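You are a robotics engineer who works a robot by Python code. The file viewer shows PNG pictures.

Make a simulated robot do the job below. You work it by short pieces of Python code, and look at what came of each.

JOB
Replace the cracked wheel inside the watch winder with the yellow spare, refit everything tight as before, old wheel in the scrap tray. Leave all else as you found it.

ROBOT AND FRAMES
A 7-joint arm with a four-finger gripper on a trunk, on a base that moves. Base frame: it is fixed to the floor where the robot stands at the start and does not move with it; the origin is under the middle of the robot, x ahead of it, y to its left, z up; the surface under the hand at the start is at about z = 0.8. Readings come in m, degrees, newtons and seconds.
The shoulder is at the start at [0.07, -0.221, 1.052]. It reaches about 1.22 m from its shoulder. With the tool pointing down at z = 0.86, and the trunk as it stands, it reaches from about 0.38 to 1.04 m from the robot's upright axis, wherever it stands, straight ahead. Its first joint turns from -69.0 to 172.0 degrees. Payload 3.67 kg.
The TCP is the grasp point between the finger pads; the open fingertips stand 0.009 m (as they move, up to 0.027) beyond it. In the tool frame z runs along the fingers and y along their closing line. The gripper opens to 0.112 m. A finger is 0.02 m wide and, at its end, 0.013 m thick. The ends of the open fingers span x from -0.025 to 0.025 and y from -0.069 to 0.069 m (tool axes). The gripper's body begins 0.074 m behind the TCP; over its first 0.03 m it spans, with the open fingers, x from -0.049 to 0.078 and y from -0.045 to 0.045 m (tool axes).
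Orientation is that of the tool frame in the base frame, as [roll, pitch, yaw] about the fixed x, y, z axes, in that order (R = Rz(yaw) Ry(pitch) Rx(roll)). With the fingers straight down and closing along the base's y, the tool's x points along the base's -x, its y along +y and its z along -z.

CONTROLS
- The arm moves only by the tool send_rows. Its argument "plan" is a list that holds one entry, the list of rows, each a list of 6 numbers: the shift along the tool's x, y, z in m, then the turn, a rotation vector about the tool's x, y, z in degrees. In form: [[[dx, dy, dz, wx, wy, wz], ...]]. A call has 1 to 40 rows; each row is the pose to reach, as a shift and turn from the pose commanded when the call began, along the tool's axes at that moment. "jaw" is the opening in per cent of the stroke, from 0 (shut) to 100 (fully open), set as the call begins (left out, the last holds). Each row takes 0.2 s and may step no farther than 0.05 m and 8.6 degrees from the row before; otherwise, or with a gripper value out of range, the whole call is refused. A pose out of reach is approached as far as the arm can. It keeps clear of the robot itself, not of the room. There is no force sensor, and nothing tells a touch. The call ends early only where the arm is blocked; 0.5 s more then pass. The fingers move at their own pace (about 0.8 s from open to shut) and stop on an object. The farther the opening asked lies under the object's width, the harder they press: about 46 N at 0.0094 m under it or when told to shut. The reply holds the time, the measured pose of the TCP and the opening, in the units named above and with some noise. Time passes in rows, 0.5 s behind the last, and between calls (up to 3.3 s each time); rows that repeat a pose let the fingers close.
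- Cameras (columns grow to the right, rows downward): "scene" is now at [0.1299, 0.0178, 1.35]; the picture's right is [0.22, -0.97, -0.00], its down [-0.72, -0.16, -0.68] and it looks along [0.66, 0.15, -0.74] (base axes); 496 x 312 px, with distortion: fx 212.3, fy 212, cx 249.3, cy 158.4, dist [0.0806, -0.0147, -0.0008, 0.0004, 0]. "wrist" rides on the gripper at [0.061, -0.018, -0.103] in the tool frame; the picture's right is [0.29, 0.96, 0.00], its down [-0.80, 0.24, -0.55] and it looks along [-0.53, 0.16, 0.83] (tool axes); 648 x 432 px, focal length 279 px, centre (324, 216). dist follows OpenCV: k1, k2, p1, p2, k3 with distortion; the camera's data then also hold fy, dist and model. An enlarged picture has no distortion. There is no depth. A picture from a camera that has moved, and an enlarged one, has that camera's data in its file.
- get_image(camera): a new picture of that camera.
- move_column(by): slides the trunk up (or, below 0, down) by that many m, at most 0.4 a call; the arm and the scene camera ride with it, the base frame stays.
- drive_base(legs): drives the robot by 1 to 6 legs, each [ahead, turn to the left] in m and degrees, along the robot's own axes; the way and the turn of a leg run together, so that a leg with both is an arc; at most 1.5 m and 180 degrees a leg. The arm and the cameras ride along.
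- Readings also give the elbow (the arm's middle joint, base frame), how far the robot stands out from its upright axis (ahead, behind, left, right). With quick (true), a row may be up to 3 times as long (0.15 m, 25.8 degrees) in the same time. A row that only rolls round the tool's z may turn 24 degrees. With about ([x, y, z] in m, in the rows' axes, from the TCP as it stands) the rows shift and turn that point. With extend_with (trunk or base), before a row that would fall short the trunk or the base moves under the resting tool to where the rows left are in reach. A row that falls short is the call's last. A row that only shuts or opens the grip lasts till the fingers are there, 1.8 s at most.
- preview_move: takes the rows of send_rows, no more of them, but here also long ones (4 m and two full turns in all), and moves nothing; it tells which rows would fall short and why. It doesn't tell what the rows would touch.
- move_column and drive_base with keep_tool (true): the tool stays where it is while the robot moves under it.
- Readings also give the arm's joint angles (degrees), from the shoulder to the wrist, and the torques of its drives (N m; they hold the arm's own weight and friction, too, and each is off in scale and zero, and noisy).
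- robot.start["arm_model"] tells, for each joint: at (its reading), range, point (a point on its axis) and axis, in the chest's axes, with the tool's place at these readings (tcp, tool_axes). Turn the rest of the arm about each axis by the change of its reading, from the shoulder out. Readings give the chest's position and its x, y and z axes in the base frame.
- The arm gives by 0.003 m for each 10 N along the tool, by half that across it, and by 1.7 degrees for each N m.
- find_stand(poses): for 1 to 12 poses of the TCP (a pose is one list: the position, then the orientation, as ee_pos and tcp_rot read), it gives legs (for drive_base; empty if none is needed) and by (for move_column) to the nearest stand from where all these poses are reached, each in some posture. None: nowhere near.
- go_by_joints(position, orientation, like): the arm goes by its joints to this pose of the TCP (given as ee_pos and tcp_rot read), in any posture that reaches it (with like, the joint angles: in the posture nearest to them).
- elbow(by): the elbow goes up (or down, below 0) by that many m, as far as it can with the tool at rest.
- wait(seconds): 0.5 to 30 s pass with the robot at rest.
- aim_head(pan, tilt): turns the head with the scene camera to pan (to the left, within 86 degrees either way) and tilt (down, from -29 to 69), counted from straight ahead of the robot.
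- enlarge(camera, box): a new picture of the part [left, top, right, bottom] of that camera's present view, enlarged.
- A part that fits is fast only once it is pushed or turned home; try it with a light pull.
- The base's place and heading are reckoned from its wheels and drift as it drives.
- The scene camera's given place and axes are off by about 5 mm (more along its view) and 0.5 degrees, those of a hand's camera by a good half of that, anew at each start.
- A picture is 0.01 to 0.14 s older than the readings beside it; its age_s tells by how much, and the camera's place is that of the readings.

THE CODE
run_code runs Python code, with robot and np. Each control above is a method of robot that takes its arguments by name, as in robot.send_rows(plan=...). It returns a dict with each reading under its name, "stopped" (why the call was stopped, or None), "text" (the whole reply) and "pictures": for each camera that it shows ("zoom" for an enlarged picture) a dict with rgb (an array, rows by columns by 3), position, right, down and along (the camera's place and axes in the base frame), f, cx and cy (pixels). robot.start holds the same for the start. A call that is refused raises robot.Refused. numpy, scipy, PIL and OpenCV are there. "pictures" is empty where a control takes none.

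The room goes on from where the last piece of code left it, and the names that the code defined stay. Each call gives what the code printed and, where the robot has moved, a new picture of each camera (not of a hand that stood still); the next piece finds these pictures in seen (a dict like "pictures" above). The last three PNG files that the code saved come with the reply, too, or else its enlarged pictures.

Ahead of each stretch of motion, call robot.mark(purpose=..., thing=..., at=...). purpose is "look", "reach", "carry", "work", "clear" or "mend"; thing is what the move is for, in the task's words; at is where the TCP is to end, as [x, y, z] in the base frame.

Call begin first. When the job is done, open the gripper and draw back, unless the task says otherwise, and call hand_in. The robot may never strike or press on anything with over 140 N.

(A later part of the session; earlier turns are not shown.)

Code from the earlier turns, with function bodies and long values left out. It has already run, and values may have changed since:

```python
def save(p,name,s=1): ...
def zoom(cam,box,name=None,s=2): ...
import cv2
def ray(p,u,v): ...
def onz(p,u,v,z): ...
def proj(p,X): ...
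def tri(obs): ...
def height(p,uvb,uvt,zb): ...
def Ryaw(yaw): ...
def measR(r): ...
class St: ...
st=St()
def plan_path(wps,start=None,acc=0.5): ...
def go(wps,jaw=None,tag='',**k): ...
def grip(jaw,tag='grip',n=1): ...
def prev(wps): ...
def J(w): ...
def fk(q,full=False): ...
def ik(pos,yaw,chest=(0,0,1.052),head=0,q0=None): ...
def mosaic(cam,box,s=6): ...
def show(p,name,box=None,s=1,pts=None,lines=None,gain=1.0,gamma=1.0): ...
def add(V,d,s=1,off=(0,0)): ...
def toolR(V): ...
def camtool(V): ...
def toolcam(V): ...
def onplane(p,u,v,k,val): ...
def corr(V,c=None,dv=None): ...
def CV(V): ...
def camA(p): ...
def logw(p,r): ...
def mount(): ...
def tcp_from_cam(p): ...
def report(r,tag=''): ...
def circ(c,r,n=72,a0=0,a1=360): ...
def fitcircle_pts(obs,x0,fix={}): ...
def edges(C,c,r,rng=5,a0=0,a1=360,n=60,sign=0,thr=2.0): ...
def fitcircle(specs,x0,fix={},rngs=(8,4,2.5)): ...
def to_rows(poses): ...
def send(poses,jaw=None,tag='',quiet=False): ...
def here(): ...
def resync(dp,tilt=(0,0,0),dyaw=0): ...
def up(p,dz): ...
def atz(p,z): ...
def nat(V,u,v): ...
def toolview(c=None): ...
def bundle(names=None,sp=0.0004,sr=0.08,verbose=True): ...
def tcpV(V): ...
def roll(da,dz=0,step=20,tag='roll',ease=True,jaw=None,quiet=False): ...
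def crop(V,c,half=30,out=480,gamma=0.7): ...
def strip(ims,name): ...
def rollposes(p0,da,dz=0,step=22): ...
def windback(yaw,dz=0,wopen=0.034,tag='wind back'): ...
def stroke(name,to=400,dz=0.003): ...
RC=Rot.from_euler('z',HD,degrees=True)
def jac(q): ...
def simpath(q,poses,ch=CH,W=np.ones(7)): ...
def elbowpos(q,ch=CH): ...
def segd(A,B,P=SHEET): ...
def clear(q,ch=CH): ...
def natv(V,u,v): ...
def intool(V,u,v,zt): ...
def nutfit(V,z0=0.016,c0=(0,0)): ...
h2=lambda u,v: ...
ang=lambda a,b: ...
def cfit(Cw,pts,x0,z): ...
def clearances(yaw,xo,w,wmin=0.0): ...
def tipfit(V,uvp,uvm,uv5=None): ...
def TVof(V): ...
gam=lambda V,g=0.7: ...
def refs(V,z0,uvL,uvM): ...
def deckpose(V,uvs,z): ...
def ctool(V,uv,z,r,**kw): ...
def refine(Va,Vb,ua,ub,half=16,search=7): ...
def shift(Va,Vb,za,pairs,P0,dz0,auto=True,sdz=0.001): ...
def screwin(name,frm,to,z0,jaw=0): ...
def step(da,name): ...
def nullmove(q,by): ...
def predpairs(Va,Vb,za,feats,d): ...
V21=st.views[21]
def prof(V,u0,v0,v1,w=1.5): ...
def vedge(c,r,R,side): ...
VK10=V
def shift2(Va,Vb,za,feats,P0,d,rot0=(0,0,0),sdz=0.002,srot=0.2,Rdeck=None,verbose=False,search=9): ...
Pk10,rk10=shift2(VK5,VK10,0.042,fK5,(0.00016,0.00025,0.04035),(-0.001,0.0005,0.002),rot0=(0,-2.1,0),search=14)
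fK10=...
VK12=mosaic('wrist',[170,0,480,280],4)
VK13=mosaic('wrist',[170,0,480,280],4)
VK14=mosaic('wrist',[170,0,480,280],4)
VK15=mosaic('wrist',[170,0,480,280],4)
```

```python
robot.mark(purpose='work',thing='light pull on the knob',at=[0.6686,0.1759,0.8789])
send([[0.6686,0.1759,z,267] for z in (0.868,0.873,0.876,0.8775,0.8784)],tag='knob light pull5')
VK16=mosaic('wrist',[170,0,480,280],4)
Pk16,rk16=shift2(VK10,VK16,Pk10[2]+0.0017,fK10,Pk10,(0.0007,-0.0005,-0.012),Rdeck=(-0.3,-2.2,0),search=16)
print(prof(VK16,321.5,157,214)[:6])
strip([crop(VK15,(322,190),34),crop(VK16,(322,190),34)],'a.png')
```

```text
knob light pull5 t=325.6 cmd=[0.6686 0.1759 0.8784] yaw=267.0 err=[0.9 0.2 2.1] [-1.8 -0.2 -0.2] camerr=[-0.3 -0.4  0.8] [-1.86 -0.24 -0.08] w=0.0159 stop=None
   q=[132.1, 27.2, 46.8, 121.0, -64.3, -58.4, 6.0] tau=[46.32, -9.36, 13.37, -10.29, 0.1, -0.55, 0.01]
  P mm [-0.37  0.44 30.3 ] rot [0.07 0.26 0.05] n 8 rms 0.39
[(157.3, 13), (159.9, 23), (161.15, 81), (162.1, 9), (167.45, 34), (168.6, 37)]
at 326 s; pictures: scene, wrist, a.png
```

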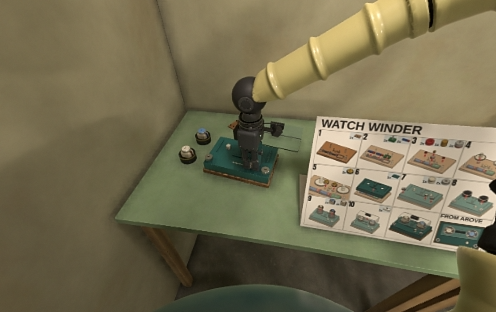

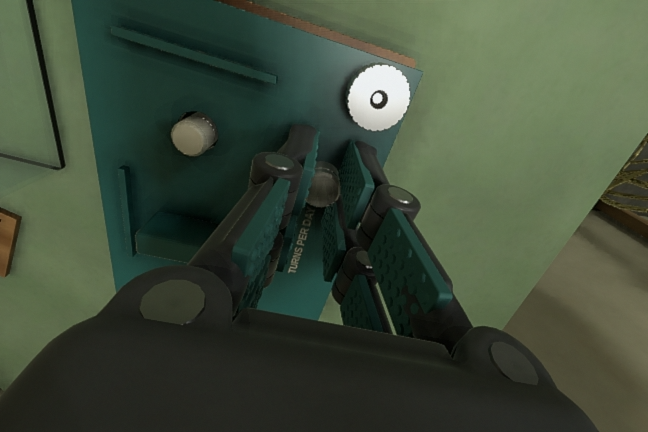

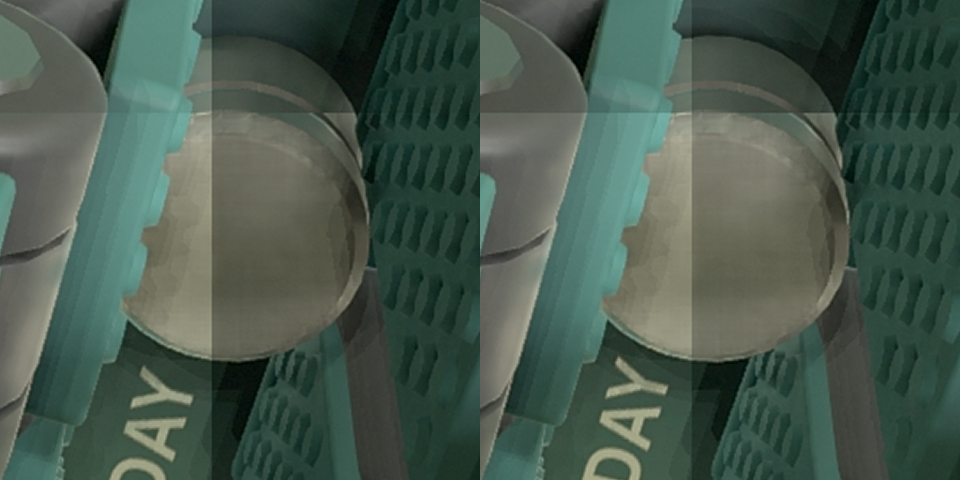

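```python
for i,e in enumerate(st.log):
    if any(k in e[0].lower() for k in ('wheel','spare','cupb','cupw','knob','old','idler')): print(i,e[0],e[3]['t'],e[1].round(4),e[2],((np.array(e[3]['ee_pos'])-e[1])*1000).round(1),e[3]['gripper_width'],e[3]['joint torques'])
ims=[]
for k in (13,16,20,24,26):
    v=st.views[k]; print(k,v['rgb'].shape,v['f'],v['cx'],v['cy'])
show(st.views[20],'a.png',s=2); show(st.views[24],'b.png',s=2); show(st.views[21],'c.png',gamma=0.8)
```

```text
6 over cupB 16.0 [0.7313 0.1686 0.915 ] 267.0 [-1.6 -1.4 -0.9] 0.0726 [45.76, 1.31, 5.51, -16.8, -0.07, 0.21, -0.05]
7 cupB down 17.1 [0.7318 0.1688 0.88  ] 267.0 [0.9 0.7 0.9] 0.0726 [47.18, 1.66, 5.14, -15.81, -0.03, 0.13, -0.07]
8 cupB grip 18.0 [0.7318 0.1688 0.88  ] 267.0 [ 0.7 -0.2  0.3] 0.0575 [45.61, 1.74, 4.89, -16.74, -0.14, 0.3, -0.03]
9 cupB pull 19.1 [0.7318 0.1688 0.894 ] 267.0 [-0.7  1.4  0.3] 0.0575 [48.12, 1.08, 4.95, -19.2, -0.17, 0.31, -0.02]
10 cupB set 22.6 [0.8    0.415  0.8315] 267.0 [0.4 0.8 1.7] 0.0575 [61.7, 14.09, 5.46, -19.64, -0.05, 0.36, -0.01]
11 cupB release 23.1 [0.8    0.415  0.8315] 267.0 [0.7 0.7 1.5] 0.073 [61.42, 13.77, 5.45, -19.24, -0.02, 0.18, 0.04]
12 cupW down 26.2 [0.7368 0.2838 0.88  ] 267.0 [-0.4  0.1  0.8] 0.073 [51.04, 9.85, 4.85, -17.64, 0.07, 0.15, 0.04]
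13 cupW grip 27.2 [0.7368 0.2838 0.88  ] 267.0 [-0.1  0.1  0.8] 0.0571 [50.5, 9.79, 4.76, -17.29, -0.02, 0.17, -0.04]
14 cupW set 30.5 [0.69   0.425  0.8315] 267.0 [1.1 2.4 1.2] 0.0571 [53.71, 19.06, 5.59, -19.1, -0.04, 0.13, -0.06]
15 cupW release 31.0 [0.69   0.425  0.8315] 267.0 [-0.2  1.8  1.3] 0.0708 [53.61, 19.06, 5.45, -18.17, -0.02, 0.16, -0.01]
17 over knob 34.2 [0.6675 0.1762 0.897 ] 267.0 [1.8 1.1 0.4] 0.0309 [41.34, 2.39, 5.07, -15.65, -0.03, 0.31, 0.06]
18 knob down 35.0 [0.6678 0.1748 0.8765] 267.0 [0.8 1.6 1.5] 0.0309 [43.15, 2.82, 4.98, -14.94, -0.13, 0.31, 0.08]
19 knob grip 35.8 [0.6678 0.1748 0.8765] 267.0 [0.9 1.8 1.5] 0.0153 [41.61, 3.93, 4.77, -14.78, -0.04, -0.02, -0.05]
20 knob pull 37.2 [0.6678 0.1748 0.8965] 267.0 [1.1 0.4 1.7] 0.0153 [40.31, 2.48, 5.75, -16.1, -0.04, 0.31, 0.04]
21 knob set 40.1 [0.595  0.43   0.8292] 267.0 [1.1 1.5 0. ] 0.0153 [47.31, 21.17, 5.85, -16.49, -0.1, 0.32, 0.02]
22 knob release 40.6 [0.595  0.43   0.8292] 267.0 [ 1.4  1.  -0.4] 0.0381 [47.54, 21.87, 5.93, -17.05, -0.04, 0.2, -0.04]
66 over wheel 156.5 [0.7052 0.187  0.897 ] 70.0 [-0.9 -0.2 -0.4] 0.0257 [42.68, 11.52, 0.35, -16.26, 0.03, 0.28, -0.04]
67 near wheel 158.2 [0.7047 0.1897 0.872 ] 74.0 [-1.   0.5  0.2] 0.0175 [42.59, 12.38, -0.3, -16.23, 0.02, 0.33, -0.07]
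68 wheel down 159.2 [0.7062 0.1893 0.8588] 74.0 [0.9 0.9 0.2] 0.0175 [43.89, 11.05, -0.9, -16.28, -0.02, 0.67, -0.03]
69 wheel grip 159.8 [0.7062 0.1893 0.8588] 74.0 [1.  0.8 0.2] 0.0119 [43.68, 12.0, -0.14, -15.89, -0.06, 0.31, 0.0]
70 wheel up 161.2 [0.7062 0.1893 0.8798] 74.0 [ 2.1 -0.2 -0.6] 0.0119 [42.84, 10.92, 0.11, -16.6, 0.05, 0.11, 0.05]
72 wheel release 165.8 [ 0.91   -0.087   0.8385] 74.0 [ 0.6 -0.5 -0.5] 0.0242 [52.53, -17.54, 2.14, -16.94, -0.01, 0.17, 0.02]
73 over spare 168.3 [ 0.9435 -0.2275  0.853 ] 74.0 [-0.3  0.2 -1.8] 0.0242 [49.42, -29.47, 3.63, -17.65, 0.06, 0.33, 0.07]
74 spare down 169.3 [ 0.9429 -0.2277  0.8364] 74.0 [ 0.3 -0.7  0.4] 0.0242 [49.7, -29.03, 3.69, -17.71, 0.01, 0.36, 0.09]
75 spare grip 170.3 [ 0.9429 -0.2277  0.8364] 74.0 [ 0.1 -1.   0.6] 0.0129 [48.86, -28.13, 3.09, -17.13, -0.11, 0.42, 0.03]
81 spare release 180.2 [0.7057 0.1902 0.8578] 74.0 [ 0.5 -0.4 -0.7] 0.0174 [43.55, 12.62, -0.41, -15.67, -0.13, 0.42, -0.08]
146 above knob 307.5 [0.595 0.43  0.852] 267.0 [ 1.7  0.6 -0.9] 0.0419 [54.42, 9.55, 15.19, -13.63, 0.08, 0.14, 0.02]
147 knob down2 308.4 [0.5968 0.4308 0.8295] 267.0 [ 1.4 -0.5 -1.1] 0.0317 [55.78, 9.81, 14.47, -12.7, -0.05, 0.3, -0.04]
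148 knob grip2 309.4 [0.5968 0.4315 0.8302] 267.0 [ 0.9 -0.5 -1.1] 0.0164 [55.37, 9.43, 14.87, -13.22, 0.06, 0.2, 0.06]
149 knob over shaft 312.1 [0.6685 0.1735 0.8975] 267.0 [ 0.4  0.5 -0.7] 0.0164 [47.14, -9.42, 14.64, -12.02, -0.06, 0.31, 0.02]
150 knob near 312.9 [0.6691 0.175  0.89  ] 267.0 [ 0.3  0.6 -0.8] 0.0164 [47.59, -9.62, 14.75, -11.46, -0.08, 0.2, 0.06]
151 knob press 313.9 [0.6693 0.1745 0.8745] 267.0 [-0.1  0.4  3. ] 0.0159 [40.79, -10.68, 11.23, -8.63, 0.19, -0.45, 0.01]
152 knob press2 314.5 [0.6693 0.1745 0.8705] 267.0 [-0.3  0.6  6.7] 0.0159 [34.7, -12.41, 8.12, -7.33, -0.13, 0.02, 0.11]
153 knob light pull 315.5 [0.6693 0.1745 0.8805] 267.0 [1.6 0.3 0. ] 0.0159 [47.57, -9.0, 14.58, -11.72, 0.0, -0.12, -0.04]
154 knob light pull2 316.2 [0.6693 0.1745 0.8825] 267.0 [ 1.2  0.3 -1.1] 0.0159 [48.65, -10.54, 15.37, -12.26, 0.02, 0.12, -0.05]
155 knob clear 317.0 [0.6692 0.1749 0.8948] 267.0 [0.8 1.1 0.4] 0.0159 [47.32, -10.3, 14.46, -11.65, 0.01, 0.13, 0.05]
156 knob upright over shaft 317.9 [0.6692 0.1758 0.8905] 267.0 [1.  1.  0.7] 0.0159 [47.99, -9.01, 14.77, -12.15, -0.04, 0.05, -0.04]
157 knob press3 319.1 [0.6687 0.176  0.8675] 267.0 [ 1.7  1.3 10. ] 0.0159 [31.27, -12.91, 8.12, -7.05, -0.11, 1.18, 0.07]
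158 knob ease 319.9 [0.6687 0.176  0.8772] 267.0 [2.  1.5 0.7] 0.0159 [47.07, -8.31, 13.41, -11.11, 0.0, 0.22, -0.07]
159 knob light pull3 320.4 [0.6687 0.176  0.8784] 267.0 [ 0.1  1.6 -1.3] 0.0159 [46.9, -8.62, 13.45, -11.07, -0.07, 0.01, 0.09]
160 knob light pull4 321.2 [0.6687 0.176  0.8796] 267.0 [1.2 0.3 0. ] 0.0159 [47.59, -7.62, 13.55, -11.02, 0.0, -0.92, -0.01]
161 knob clear2 322.2 [0.6687 0.176  0.914 ] 267.0 [ 1.2  0.4 -0.5] 0.0159 [48.03, -8.73, 14.4, -13.22, 0.05, 0.03, -0.01]
162 knob press4 324.2 [0.6686 0.1759 0.8645] 267.0 [ 1.9  0.5 12.6] 0.0159 [27.27, -12.93, 4.83, -6.3, -0.33, 0.43, -0.04]
163 knob light pull5 325.6 [0.6686 0.1759 0.8784] 267.0 [0.9 0.2 2.1] 0.0159 [46.32, -9.36, 13.37, -10.29, 0.1, -0.55, 0.01]
13 (402, 498, 3) 1273.8000000000002 295.80000000000007 200.40000000000003
16 (435, 575, 3) 1061.5 371.50000000000006 267.0
20 (435, 625, 3) 1061.5 421.50000000000006 267.0
24 (402, 498, 3) 1273.8000000000002 295.80000000000007 200.40000000000003
26 (360, 675, 3) 955.35 491.85 172.8
at 326 s; pictures: a.png, b.png, c.png
```

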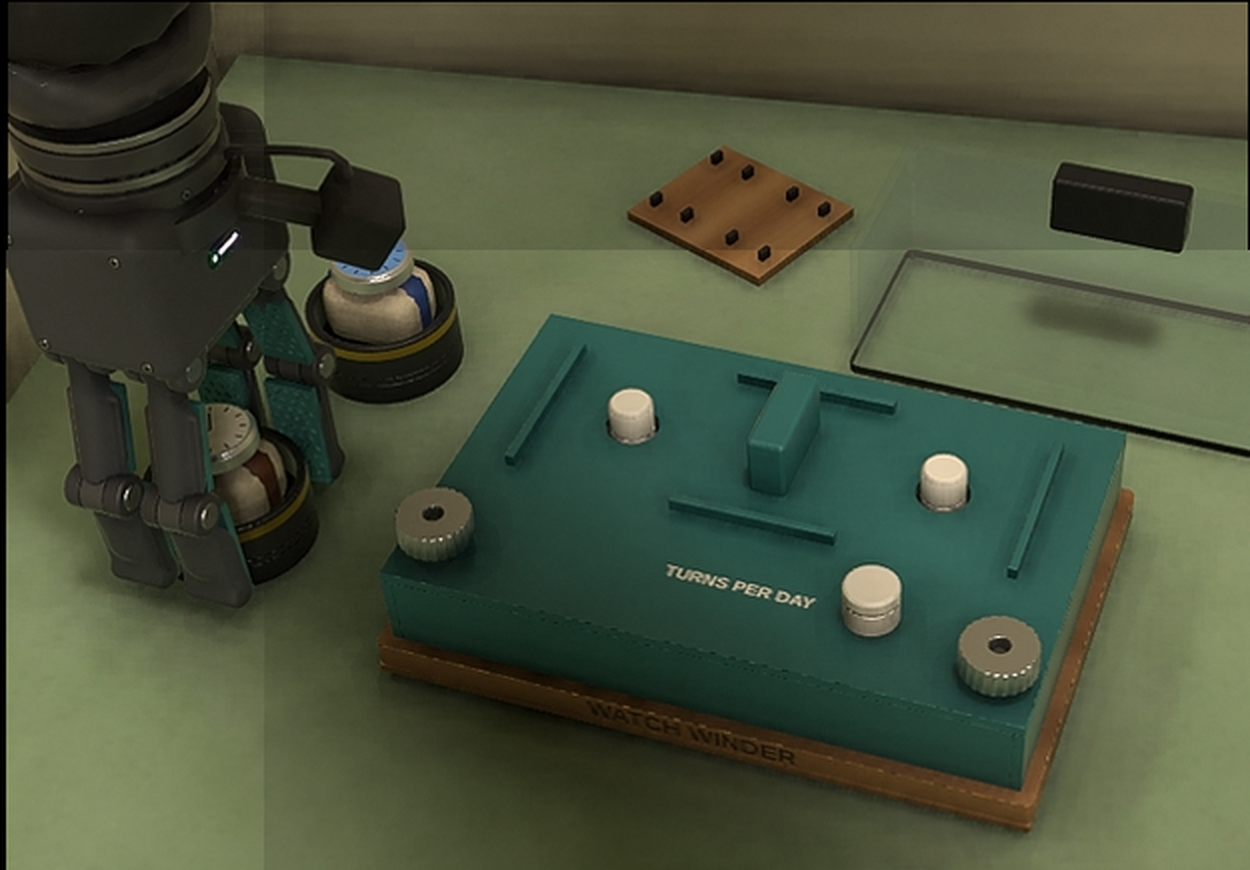

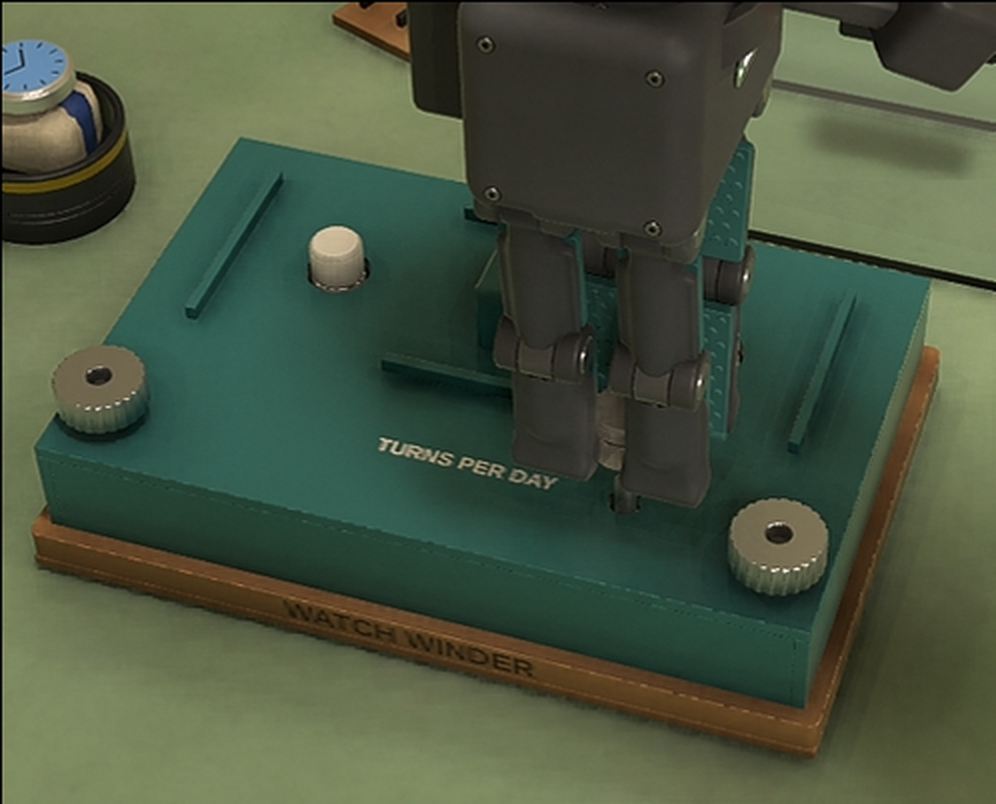

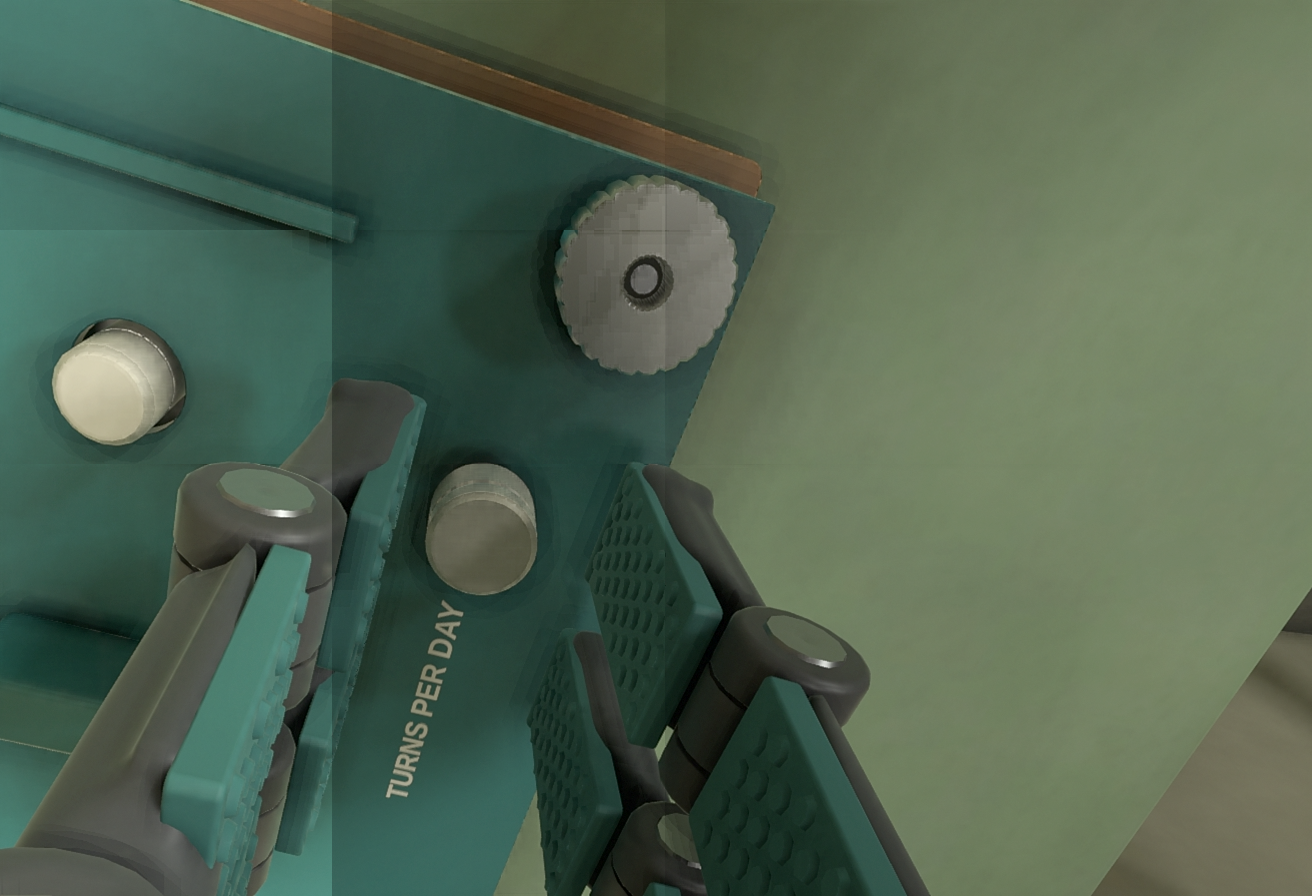

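```python
def tonorm(V,F=1061.5,cx=421.5,cy=267,size=(700,450)):
    k=F/V['f']; M=np.array([[k,0,cx-k*V['cx']+0.5*(k-1)],[0,k,cy-k*V['cy']+0.5*(k-1)]])
    return dict(rgb=cv2.warpAffine(V['rgb'],M,size,flags=cv2.INTER_CUBIC))
N={k:tonorm(st.views[k]) for k in (9,13,16,20,24,26)}
pts={'peg':(330,106),'peg2':(385,128),'baseFR':(514,408),'baseFL':(193,328),'text':(345,288),'WW':(345,365),'ribL':(257,228),'nutR':(499,323),'deckBL':(277,162),'hoodc':(430,180)}
for k in (9,13,16,24,26):
    o={}
    for n,p in pts.items():
        u,sc=refine(N[20],N[k],p,p,half=12,search=5)
        if sc>0.85: o[n]=tuple((u-p).round(1).tolist())
    print(k,o)
# knob relative to the deck: untouched (V21) against gripped (V22)
print(prof(V21,321.5+(481/3.2+190-321.5)*0,140,195)[:3])
```

```text
9 {'peg': (-0.6, 0.3), 'peg2': (-0.3, 0.2), 'baseFR': (-2.6, 2.8), 'baseFL': (-3.1, -2.4), 'text': (-1.8, 1.6), 'ribL': (-1.0, 0.8), 'nutR': (-2.4, 2.9), 'hoodc': (0.1, -3.5)}
13 {'peg2': (-0.3, 0.3), 'baseFR': (-2.3, 2.8), 'baseFL': (-3.0, -2.2), 'text': (-1.5, 1.4), 'ribL': (-0.8, 0.8)}
16 {'peg': (-0.2, 0.4), 'peg2': (0.1, 0.3), 'baseFR': (0.5, 1.7), 'baseFL': (-1.8, -3.2), 'text': (-0.1, 0.6), 'nutR': (-0.2, 0.6), 'hoodc': (-0.2, 0.4)}
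24 {'baseFL': (-1.6, -2.3), 'text': (-0.4, -0.1), 'ribL': (-0.4, -0.4), 'nutR': (-0.5, -0.1), 'deckBL': (-0.2, 0.0)}
26 {'peg': (-0.3, 0.4), 'peg2': (0.0, 0.4), 'baseFR': (-0.3, 0.1), 'baseFL': (-0.8, -1.4), 'text': (-0.1, 0.5), 'ribL': (0.1, 0.4), 'nutR': (-0.1, 0.4), 'deckBL': (-0.1, 0.6), 'hoodc': (-0.0, 0.6)}
[(141.45, 10), (144.95, 159), (146.25, 6)]
at 326 s; pictures: none, as the robot has not moved
```

```python
for v in st.views[48:100]: print(v['id'],v['cam'],v['cmd'].round(4),v['w'],v['rgb'].shape)
for i,e in enumerate(st.log[58:92]): print(i+58,e[0],e[3]['t'],e[1].round(4),e[2],((np.array(e[3]['ee_pos'])-e[1])*1000).round(1),e[3]['gripper_width'],e[3]['joint torques'])
```

```text
48 wrist [ 0.6553  0.1305  0.897  70.    ] 0.0353 (840, 1260, 3)
49 wrist [ 0.6547  0.1296  0.8768 55.    ] 0.0226 (840, 1260, 3)
50 wrist [ 0.6547  0.1296  0.8768 55.    ] 0.0226 (432, 648, 3)
51 scene [  0.6547   0.1296   0.8773 223.    ] 0.0226 (560, 520, 3)
52 wrist [  0.6547   0.1296   0.8773 223.    ] 0.0226 (432, 648, 3)
53 wrist [  0.6547   0.1296   0.8778 425.    ] 0.0218 (432, 648, 3)
54 scene [  0.6547   0.1296   0.8778 425.    ] 0.0218 (420, 555, 3)
55 wrist [  0.6547   0.1296   0.8788 425.    ] 0.0215 (432, 648, 3)
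56 wrist [  0.6547   0.1296   0.8798 425.    ] 0.022 (432, 648, 3)
57 wrist [  0.6547   0.1296   0.883  425.    ] 0.0226 (432, 648, 3)
58 wrist [  0.6547   0.1296   0.883  425.    ] 0.0226 (780, 1170, 3)
59 wrist [  0.478   0.382   0.829 267.   ] 0.0226 (432, 648, 3)
60 scene [  0.478   0.382   0.829 267.   ] 0.0226 (420, 630, 3)
61 wrist [  0.478   0.382   0.829 267.   ] 0.0354 (432, 648, 3)
62 wrist [  0.735    0.2236   0.903  178.2   ] 0.0354 (870, 1380, 3)
63 wrist [  0.736    0.2242   0.8772 178.2   ] 0.0141 (870, 1734, 3)
64 scene [  0.736    0.2242   0.8772 178.2   ] 0.0141 (420, 570, 3)
65 wrist [  0.736    0.2242   0.8932 178.2   ] 0.0141 (870, 1734, 3)
66 scene [  0.736    0.2242   0.8932 178.2   ] 0.0141 (420, 570, 3)
67 wrist [  0.565   0.224   0.861 178.2  ] 0.0141 (870, 1734, 3)
68 scene [  0.565   0.224   0.861 178.2  ] 0.0141 (660, 630, 3)
69 scene [  0.565   0.224   0.861 178.2  ] 0.0141 (240, 324, 3)
70 wrist [  0.565   0.224   0.861 178.2  ] 0.0257 (580, 1156, 3)
71 wrist [ 0.7052  0.187   0.897  70.    ] 0.0257 (1150, 1350, 3)
72 scene [ 0.7052  0.187   0.897  70.    ] 0.0257 (360, 540, 3)
73 wrist [ 0.7047  0.1897  0.872  74.    ] 0.0175 (1150, 1100, 3)
74 scene [ 0.7047  0.1897  0.872  74.    ] 0.0175 (330, 420, 3)
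75 wrist [ 0.7062  0.1893  0.8588 74.    ] 0.0175 (950, 850, 3)
76 wrist [ 0.7062  0.1893  0.8588 74.    ] 0.0119 (950, 850, 3)
77 scene [ 0.7062  0.1893  0.8588 74.    ] 0.0119 (330, 420, 3)
78 wrist [ 0.7062  0.1893  0.8798 74.    ] 0.0119 (950, 850, 3)
79 scene [ 0.7062  0.1893  0.8798 74.    ] 0.0119 (330, 420, 3)
80 wrist [ 0.91   -0.087   0.8385 74.    ] 0.0119 (900, 1170, 3)
81 scene [ 0.91   -0.087   0.8385 74.    ] 0.0119 (342, 498, 3)
82 wrist [ 0.91   -0.087   0.8385 74.    ] 0.0242 (560, 680, 3)
83 wrist [ 0.9435 -0.2275  0.853  74.    ] 0.0242 (960, 1020, 3)
84 wrist [ 0.9429 -0.2277  0.8364 74.    ] 0.0129 (960, 1020, 3)
85 wrist [ 0.7062  0.1893  0.8798 74.    ] 0.0129 (950, 850, 3)
86 scene [ 0.7062  0.1893  0.8798 74.    ] 0.0129 (330, 420, 3)
87 wrist [ 0.7057  0.1902  0.87   74.    ] 0.0129 (950, 850, 3)
88 wrist [ 0.7057  0.1902  0.8562 74.    ] 0.0129 (950, 850, 3)
89 wrist [ 0.7057  0.1902  0.8612 74.    ] 0.0129 (950, 850, 3)
90 wrist [ 0.7057  0.1902  0.8578 74.    ] 0.0174 (950, 850, 3)
91 wrist [ 0.7057  0.1902  0.895  74.    ] 0.0174 (920, 1080, 3)
92 wrist [  0.565    0.224    0.8615 178.2   ] 0.0274 (870, 1734, 3)
93 scene [  0.565    0.224    0.8615 178.2   ] 0.0274 (342, 498, 3)
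94 wrist [  0.565    0.224    0.8615 178.2   ] 0.0141 (870, 1734, 3)
95 wrist [  0.736    0.2242   0.8957 178.2   ] 0.0141 (870, 1734, 3)
96 scene [  0.736    0.2242   0.8957 178.2   ] 0.0141 (420, 570, 3)
97 wrist [  0.7359   0.2235   0.8762 178.2   ] 0.0141 (870, 1734, 3)
98 scene [  0.7359   0.2235   0.8762 178.2   ] 0.0141 (420, 570, 3)
99 wrist [  0.7351   0.224    0.8732 178.2   ] 0.0141 (870, 1734, 3)
58 nutR set 141.5 [0.478 0.382 0.829] 267.0 [1.  0.2 0.5] 0.0226 [43.23, 18.26, 9.74, -13.56, -0.07, 0.1, -0.04]
59 nutR release 142.0 [0.478 0.382 0.829] 267.0 [-0.2 -0.5 -1.5] 0.0354 [42.78, 19.47, 9.68, -13.46, -0.06, 0.15, -0.03]
60 over deck 145.5 [0.735  0.2236 0.903 ] 178.2 [-0.2 -0.6 -1.1] 0.0354 [48.34, 2.86, 6.14, -17.35, -0.08, 0.29, -0.08]
61 deck down 146.4 [0.736  0.2242 0.8772] 178.2 [-0.1  0.4 -0.3] 0.0354 [49.79, 4.2, 5.76, -16.31, -0.04, 0.31, 0.04]
62 deck grip 146.9 [0.736  0.2242 0.8772] 178.2 [-0.4 -0.6 -1. ] 0.0141 [49.72, 2.99, 5.26, -16.15, -0.02, 0.32, 0.04]
63 deck lift 148.4 [0.736  0.2242 0.8932] 178.2 [-0.4 -0.6 -1.7] 0.0141 [49.98, 4.2, 6.16, -17.93, 0.03, 0.07, -0.02]
64 deck set 151.7 [0.565 0.224 0.861] 178.2 [-0.5  0.2 -1.1] 0.0141 [37.82, 13.46, 3.91, -14.53, -0.09, 0.29, -0.03]
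65 deck release 152.2 [0.565 0.224 0.861] 178.2 [-0.2  0.1 -1.1] 0.0257 [36.39, 13.41, 3.68, -13.52, 0.04, 0.09, 0.02]
66 over wheel 156.5 [0.7052 0.187  0.897 ] 70.0 [-0.9 -0.2 -0.4] 0.0257 [42.68, 11.52, 0.35, -16.26, 0.03, 0.28, -0.04]
67 near wheel 158.2 [0.7047 0.1897 0.872 ] 74.0 [-1.   0.5  0.2] 0.0175 [42.59, 12.38, -0.3, -16.23, 0.02, 0.33, -0.07]
68 wheel down 159.2 [0.7062 0.1893 0.8588] 74.0 [0.9 0.9 0.2] 0.0175 [43.89, 11.05, -0.9, -16.28, -0.02, 0.67, -0.03]
69 wheel grip 159.8 [0.7062 0.1893 0.8588] 74.0 [1.  0.8 0.2] 0.0119 [43.68, 12.0, -0.14, -15.89, -0.06, 0.31, 0.0]
70 wheel up 161.2 [0.7062 0.1893 0.8798] 74.0 [ 2.1 -0.2 -0.6] 0.0119 [42.84, 10.92, 0.11, -16.6, 0.05, 0.11, 0.05]
71 in tray 165.3 [ 0.91   -0.087   0.8385] 74.0 [-0.4  0.2 -1.4] 0.0119 [49.81, -15.38, 2.46, -17.1, 0.01, 0.42, 0.01]
72 wheel release 165.8 [ 0.91   -0.087   0.8385] 74.0 [ 0.6 -0.5 -0.5] 0.0242 [52.53, -17.54, 2.14, -16.94, -0.01, 0.17, 0.02]
73 over spare 168.3 [ 0.9435 -0.2275  0.853 ] 74.0 [-0.3  0.2 -1.8] 0.0242 [49.42, -29.47, 3.63, -17.65, 0.06, 0.33, 0.07]
74 spare down 169.3 [ 0.9429 -0.2277  0.8364] 74.0 [ 0.3 -0.7  0.4] 0.0242 [49.7, -29.03, 3.69, -17.71, 0.01, 0.36, 0.09]
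75 spare grip 170.3 [ 0.9429 -0.2277  0.8364] 74.0 [ 0.1 -1.   0.6] 0.0129 [48.86, -28.13, 3.09, -17.13, -0.11, 0.42, 0.03]
76 over pin 175.0 [0.7062 0.1893 0.8798] 74.0 [ 1.  -0.6  0.6] 0.0129 [43.24, 10.98, 0.1, -16.73, 0.0, 0.38, -0.04]
77 on pin 176.5 [0.7057 0.1902 0.87  ] 74.0 [-0.1  0.9 -1.8] 0.0129 [44.38, 10.98, -0.17, -15.39, -0.01, 0.25, 0.01]
78 seat 177.9 [0.7057 0.1902 0.8562] 74.0 [1.3 0.3 3.6] 0.0129 [35.36, 9.75, 0.34, -12.65, -0.03, 0.79, -0.05]
79 light pull 178.8 [0.7057 0.1902 0.8612] 74.0 [ 1.8  0.8 -0.3] 0.0129 [43.84, 12.51, 1.1, -16.14, 0.08, 0.2, -0.06]
80 seat 179.4 [0.7057 0.1902 0.8578] 74.0 [-0.1 -0.8  2.3] 0.0129 [39.18, 9.9, 0.16, -14.46, 0.12, 0.37, 0.07]
81 spare release 180.2 [0.7057 0.1902 0.8578] 74.0 [ 0.5 -0.4 -0.7] 0.0174 [43.55, 12.62, -0.41, -15.67, -0.13, 0.42, -0.08]
82 rise 181.4 [0.7057 0.1902 0.895 ] 74.0 [-0.3  0.7 -0.4] 0.0174 [41.05, 10.76, 0.29, -16.71, 0.04, 0.16, 0.02]
83 at deck 185.4 [0.565  0.224  0.8615] 178.2 [ 0.9  0.4 -1.4] 0.0274 [39.14, 9.69, 5.37, -13.16, 0.0, 0.26, 0.04]
84 deck grip 185.9 [0.565  0.224  0.8615] 178.2 [ 1.   0.  -1.5] 0.0141 [38.54, 11.37, 5.7, -13.91, -0.02, 0.16, -0.03]
85 deck above 189.2 [0.736  0.2242 0.8957] 178.2 [-0.5  0.2 -1.2] 0.0141 [52.03, 1.15, 8.35, -17.13, -0.03, 0.09, 0.01]
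86 deck on studs 190.5 [0.7359 0.2235 0.8862] 178.2 [ 1.6 -0.1 -1.4] 0.0141 [51.1, 2.49, 8.25, -16.99, -0.18, 0.11, -0.04]
87 deck seat 191.6 [0.7359 0.2235 0.8762] 178.2 [ 0.3  0.1 -0.2] 0.0141 [50.87, 1.76, 7.36, -17.13, -0.13, 0.03, 0.01]
88 deck press 192.6 [0.7351 0.224  0.8732] 178.2 [-0.2  0.7  3.6] 0.0141 [44.6, -4.15, 5.84, -13.17, -0.3, 1.18, 0.26]
89 ease 193.2 [0.7351 0.224  0.8767] 178.2 [-0.1  0.4  0.1] 0.0141 [51.8, 2.43, 8.06, -16.45, -0.12, 0.22, 0.09]
90 deck release 193.8 [0.7351 0.224  0.8767] 178.2 [-0.7 -1.  -0.4] 0.0356 [49.84, 0.63, 7.86, -16.99, 0.06, 0.15, 0.02]
91 at nutL 198.1 [0.5455 0.3818 0.8292] 290.0 [-1.   0.8  0.7] 0.0356 [50.96, 9.86, 13.36, -11.96, -0.08, 0.3, 0.01]
at 326 s; pictures: none, as the robot has not moved
```

```python
show(st.views[71],'a.png',gamma=0.8); show(st.views[93],'b.png',s=2.5,gamma=0.8); show(st.views[69],'c.png',s=3.5,gamma=0.8)
```

```text
at 326 s; pictures: a.png, b.png, c.png
```

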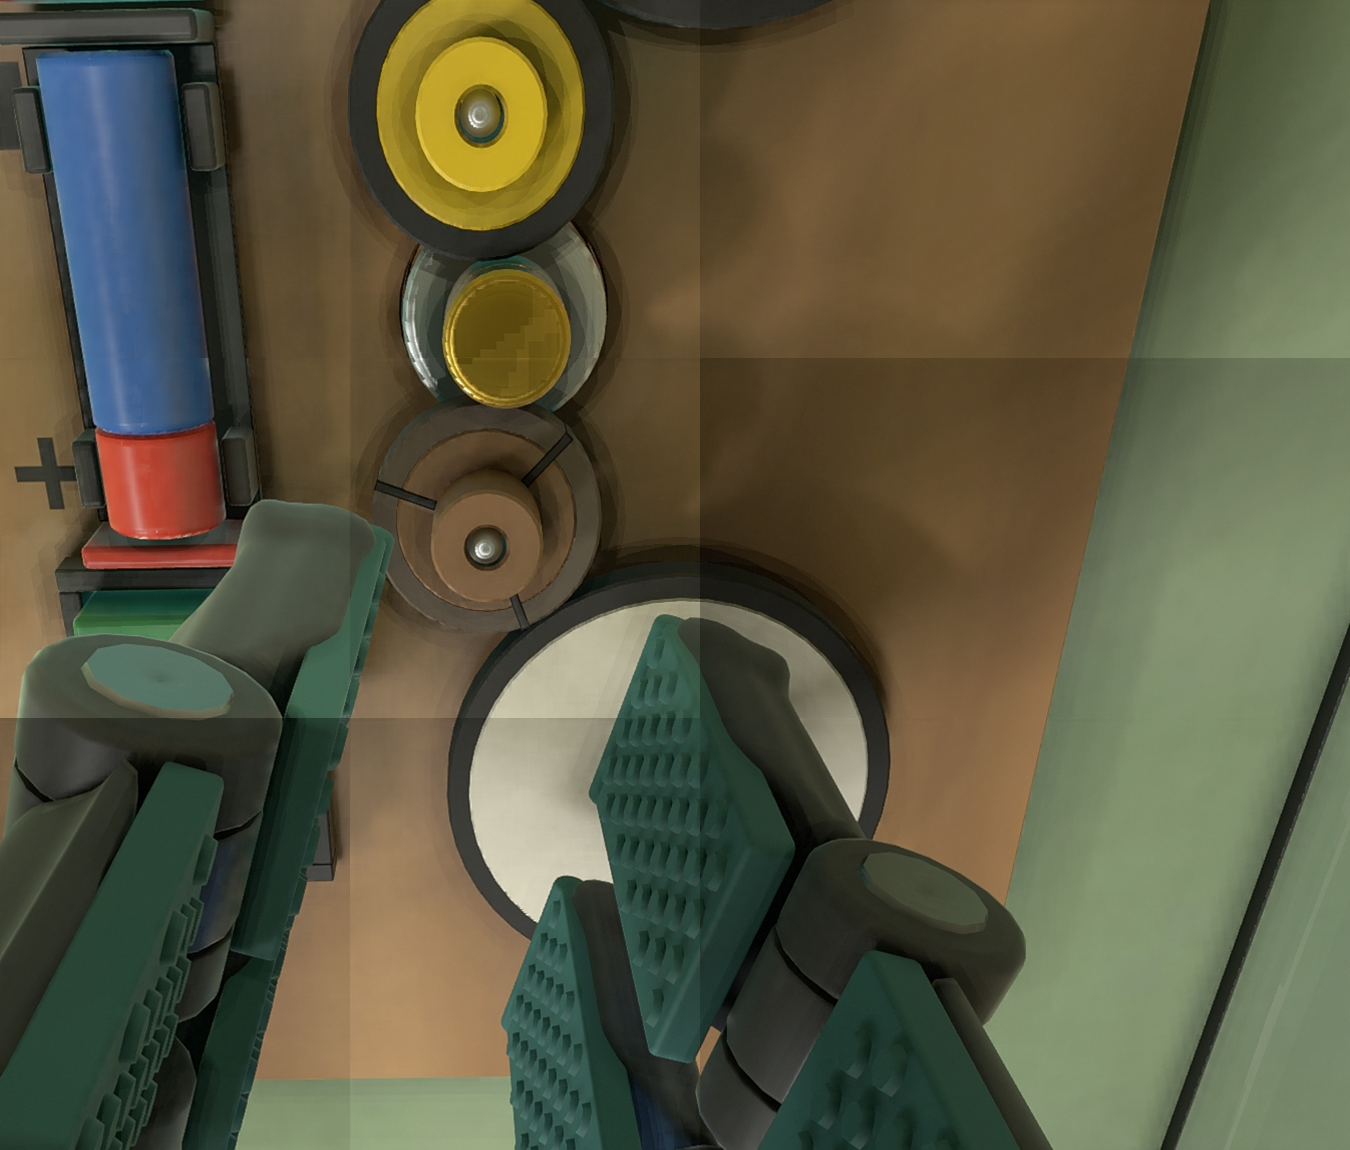

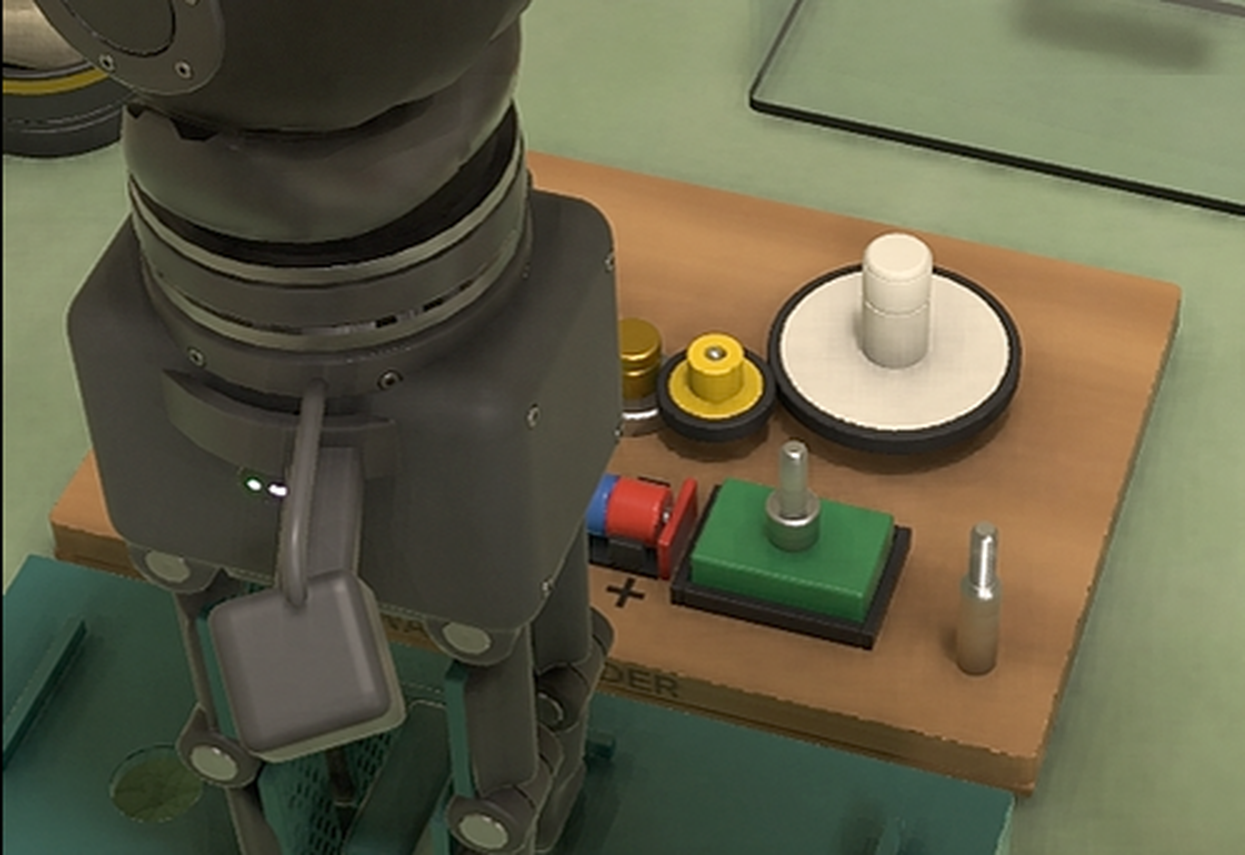

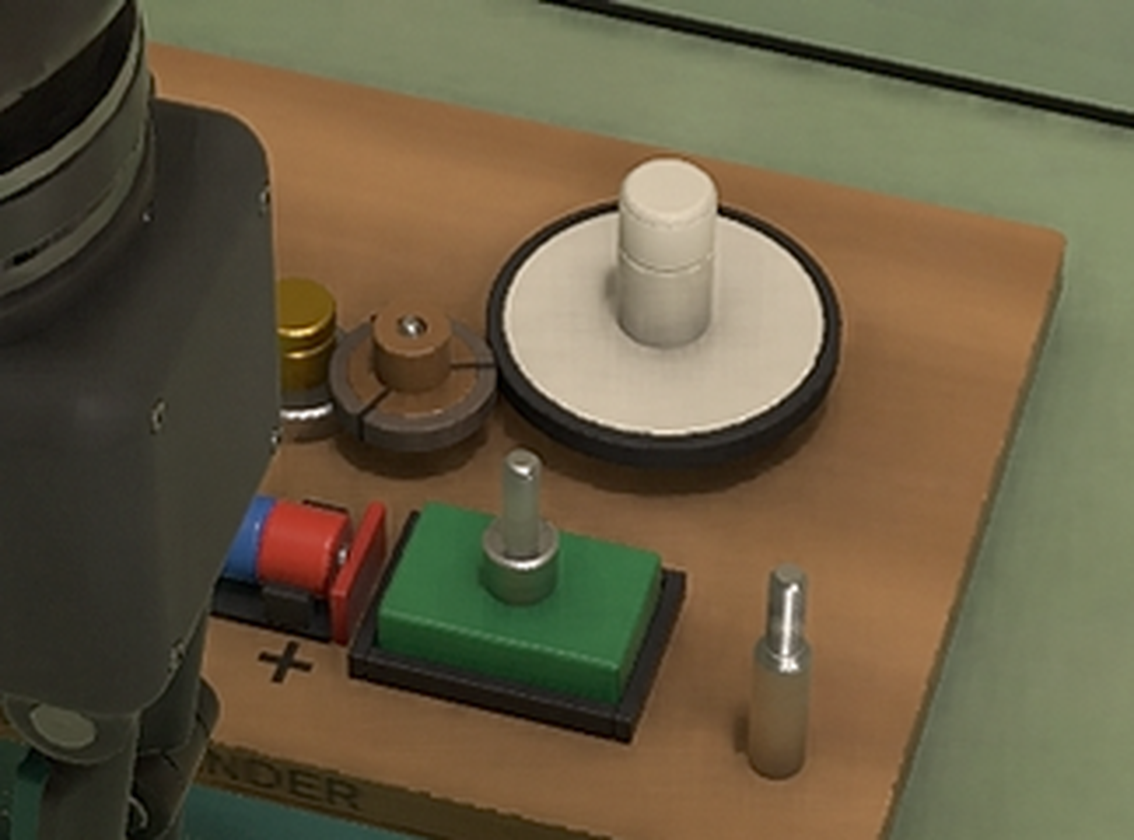

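```python
prev=Pk16.copy(); prevz=0.8784; lag=0; RES=[]
for z in (0.8812,0.8828,0.8841,0.8854,0.8867):
    send([[0.6686,0.1759,z,267]],tag='knob pull step')
    Vn=mosaic('wrist',[170,0,480,280],4)
    Pn,_=shift2(VK10,Vn,Pk10[2]+0.0017,fK10,Pk10,prev-Pk10+[0,0,(z-prevz)*0.7],Rdeck=(-0.3,-2.2,0),search=14)
    off=z-Pn[2]; RES.append((z,Pn,Vn)); print('   offset',round(off,5))
    prev,prevz=Pn,z
    if off>0.8497 or st.last['joint torques'][0]>49.8: print('tension'); break
Vsc=mosaic('scene',[215,140,297,190],6); show(Vsc,'b.png',s=2.5,gamma=0.7)
strip([crop(r[2],(322,180),34,400) for r in RES[-3:]],'a.png')
```

```text
knob pull step t=326.0 cmd=[0.6686 0.1759 0.8812] yaw=267.0 err=[ 0.2 -1.4 -0.3] [-1.7 -0.3 -0.2] camerr=[-0.2 -1.6 -2. ] [-1.6  -0.23 -0.15] w=0.0159 stop=None
   q=[132.3, 27.4, 46.8, 121.1, -64.2, -58.3, 6.0] tau=[48.23, -7.46, 13.78, -9.77, 0.29, -1.15, 0.04]
  P mm [-0.62  0.36 31.45] rot [0.   0.28 0.06] n 8 rms 0.48
   offset 0.84975
tension
at 326 s; pictures: scene, wrist, b.png, a.png
```

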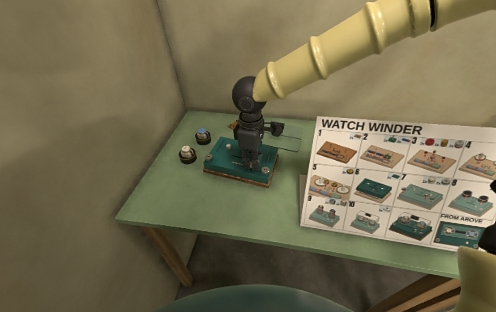

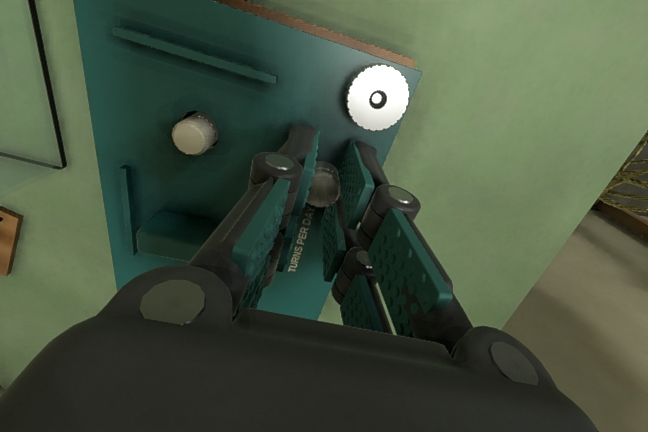

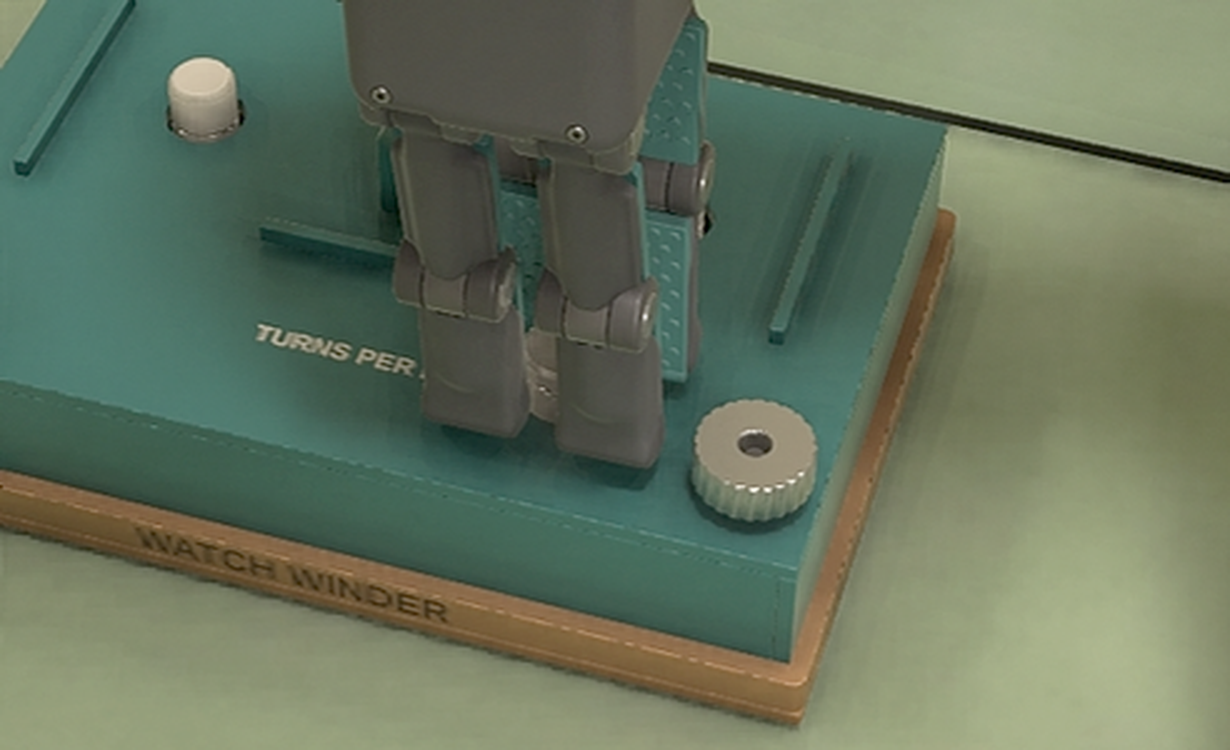

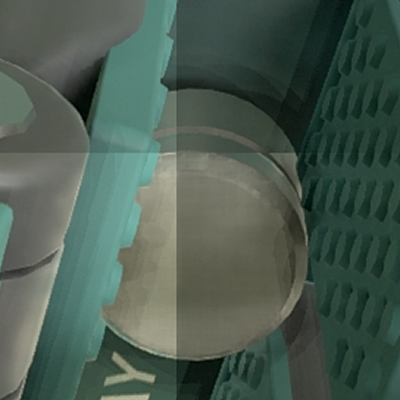

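```python
L=st.log[149:]
free=np.mean([st.log[i][3]['joint torques'] for i in (149,150,155,156)],0); print(free, np.std([st.log[i][3]['joint torques'] for i in (149,150,155,156)],0))
sig=np.array([0.5,0.6,0.3,0.35,0.06,0.12,0.05])
for e in L:
    q=np.array(e[3]['joint angles']); Jm=jac(q); Rm=RC.as_matrix(); Jv=Rm@Jm[:3]; Jw=Rm@Jm[3:]
    Jv=Jv+np.cross(Jw.T,[0,0,-0.025]).T
    A=np.c_[Jv.T,Jw.T]; dt=np.array(e[3]['joint torques'])-free
    M=np.r_[A/sig[:,None],np.c_[np.zeros((3,3)),np.eye(3)/0.15]]; x=np.linalg.lstsq(M,np.r_[dt/sig,0,0,0],rcond=None)[0]
    print(f"{e[0]:26s} z={e[1][2]:.4f} F(hand on knob)={x[:3].round(1)} M={x[3:].round(2)} err={((np.array(e[3]['ee_pos'])-e[1])*1000).round(1)} rot={e[3]['tcp_rot']}")
print(A.round(2))
```

```text
[ 47.51    -9.5875  14.655  -11.82    -0.0425   0.1725   0.0225] [0.3201 0.4664 0.123  0.2772 0.0334 0.0955 0.039 ]
knob over shaft            z=0.8975 F(hand on knob)=[ 0.3  0.5 -0.5] M=[ 0.01  0.04 -0.  ] err=[ 0.4  0.5 -0.7] rot=[179.8, 0.0, -93.2]
knob near                  z=0.8900 F(hand on knob)=[-0.3  0.  -0.1] M=[ 0.01 -0.1  -0.02] err=[ 0.3  0.6 -0.8] rot=[179.8, 0.0, -93.2]
knob press                 z=0.8745 F(hand on knob)=[ -1.6  -1.5 -10. ] M=[-0.12 -0.1   0.03] err=[-0.1  0.4  3. ] rot=[180.0, 0.3, -93.1]
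knob press2                z=0.8705 F(hand on knob)=[ -0.6   0.9 -21.8] M=[-0.18 -0.23 -0.04] err=[-0.3  0.6  6.7] rot=[180.0, 0.2, -93.1]
knob light pull            z=0.8805 F(hand on knob)=[-0.1 -1.2  0.8] M=[0.   0.04 0.05] err=[1.6 0.3 0. ] rot=[179.8, 0.0, -93.2]
knob light pull2           z=0.8825 F(hand on knob)=[-0.3  0.2  2. ] M=[-0.08  0.03  0.06] err=[ 1.2  0.3 -1.1] rot=[179.8, -0.1, -93.2]
knob clear                 z=0.8948 F(hand on knob)=[-0.3  0.1 -0.5] M=[-0.05 -0.02 -0.02] err=[0.8 1.1 0.4] rot=[179.9, -0.1, -93.2]
knob upright over shaft    z=0.8905 F(hand on knob)=[ 0.3 -0.6  1.2] M=[0.02 0.08 0.05] err=[1.  1.  0.7] rot=[-179.8, -2.2, -93.1]
knob press3                z=0.8675 F(hand on knob)=[ -0.7   4.7 -27.6] M=[-0.16 -0.18 -0.01] err=[ 1.7  1.3 10. ] rot=[-179.4, -2.0, -93.2]
knob ease                  z=0.8772 F(hand on knob)=[ 0.1 -1.2 -1.7] M=[0.19 0.09 0.07] err=[2.  1.5 0.7] rot=[-179.8, -1.9, -93.0]
knob light pull3           z=0.8784 F(hand on knob)=[ 0.1 -1.4 -1.7] M=[ 0.11 -0.03 -0.06] err=[ 0.1  1.6 -1.3] rot=[-179.8, -2.1, -93.1]
knob light pull4           z=0.8796 F(hand on knob)=[-0.1 -4.5  1.6] M=[0.04 0.01 0.03] err=[1.2 0.3 0. ] rot=[-179.7, -1.8, -93.1]
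knob clear2                z=0.9140 F(hand on knob)=[ 1.1 -0.7  1.5] M=[ 0.02  0.31 -0.02] err=[ 1.2  0.4 -0.5] rot=[-179.8, -2.2, -93.1]
knob press4                z=0.8645 F(hand on knob)=[  0.6   2.3 -33.9] M=[-0.24 -0.09  0.08] err=[ 1.9  0.5 12.6] rot=[-179.5, -1.8, -93.2]
knob light pull5           z=0.8784 F(hand on knob)=[-1.  -2.8 -1.3] M=[-0.02 -0.07  0.02] err=[0.9 0.2 2.1] rot=[-179.7, -1.8, -93.2]
knob pull step             z=0.8812 F(hand on knob)=[-1.8 -5.8  2.8] M=[ 0.08 -0.1  -0.  ] err=[ 0.2 -1.4 -0.3] rot=[-179.6, -1.7, -93.2]
[[ 0.18  0.07  0.53  0.37 -0.93  0.  ]
 [ 0.2  -0.2   0.11  0.63  0.25 -0.74]
 [-0.17  0.41  0.35  0.78 -0.19  0.6 ]
 [-0.54 -0.22 -0.19 -0.46  0.47  0.75]
 [-0.21 -0.01 -0.   -0.04  0.83 -0.55]
 [-0.01  0.25 -0.01  1.    0.05  0.  ]
 [ 0.    0.    0.    0.   -0.03 -1.  ]]
at 326 s; pictures: none, as the robot has not moved
```

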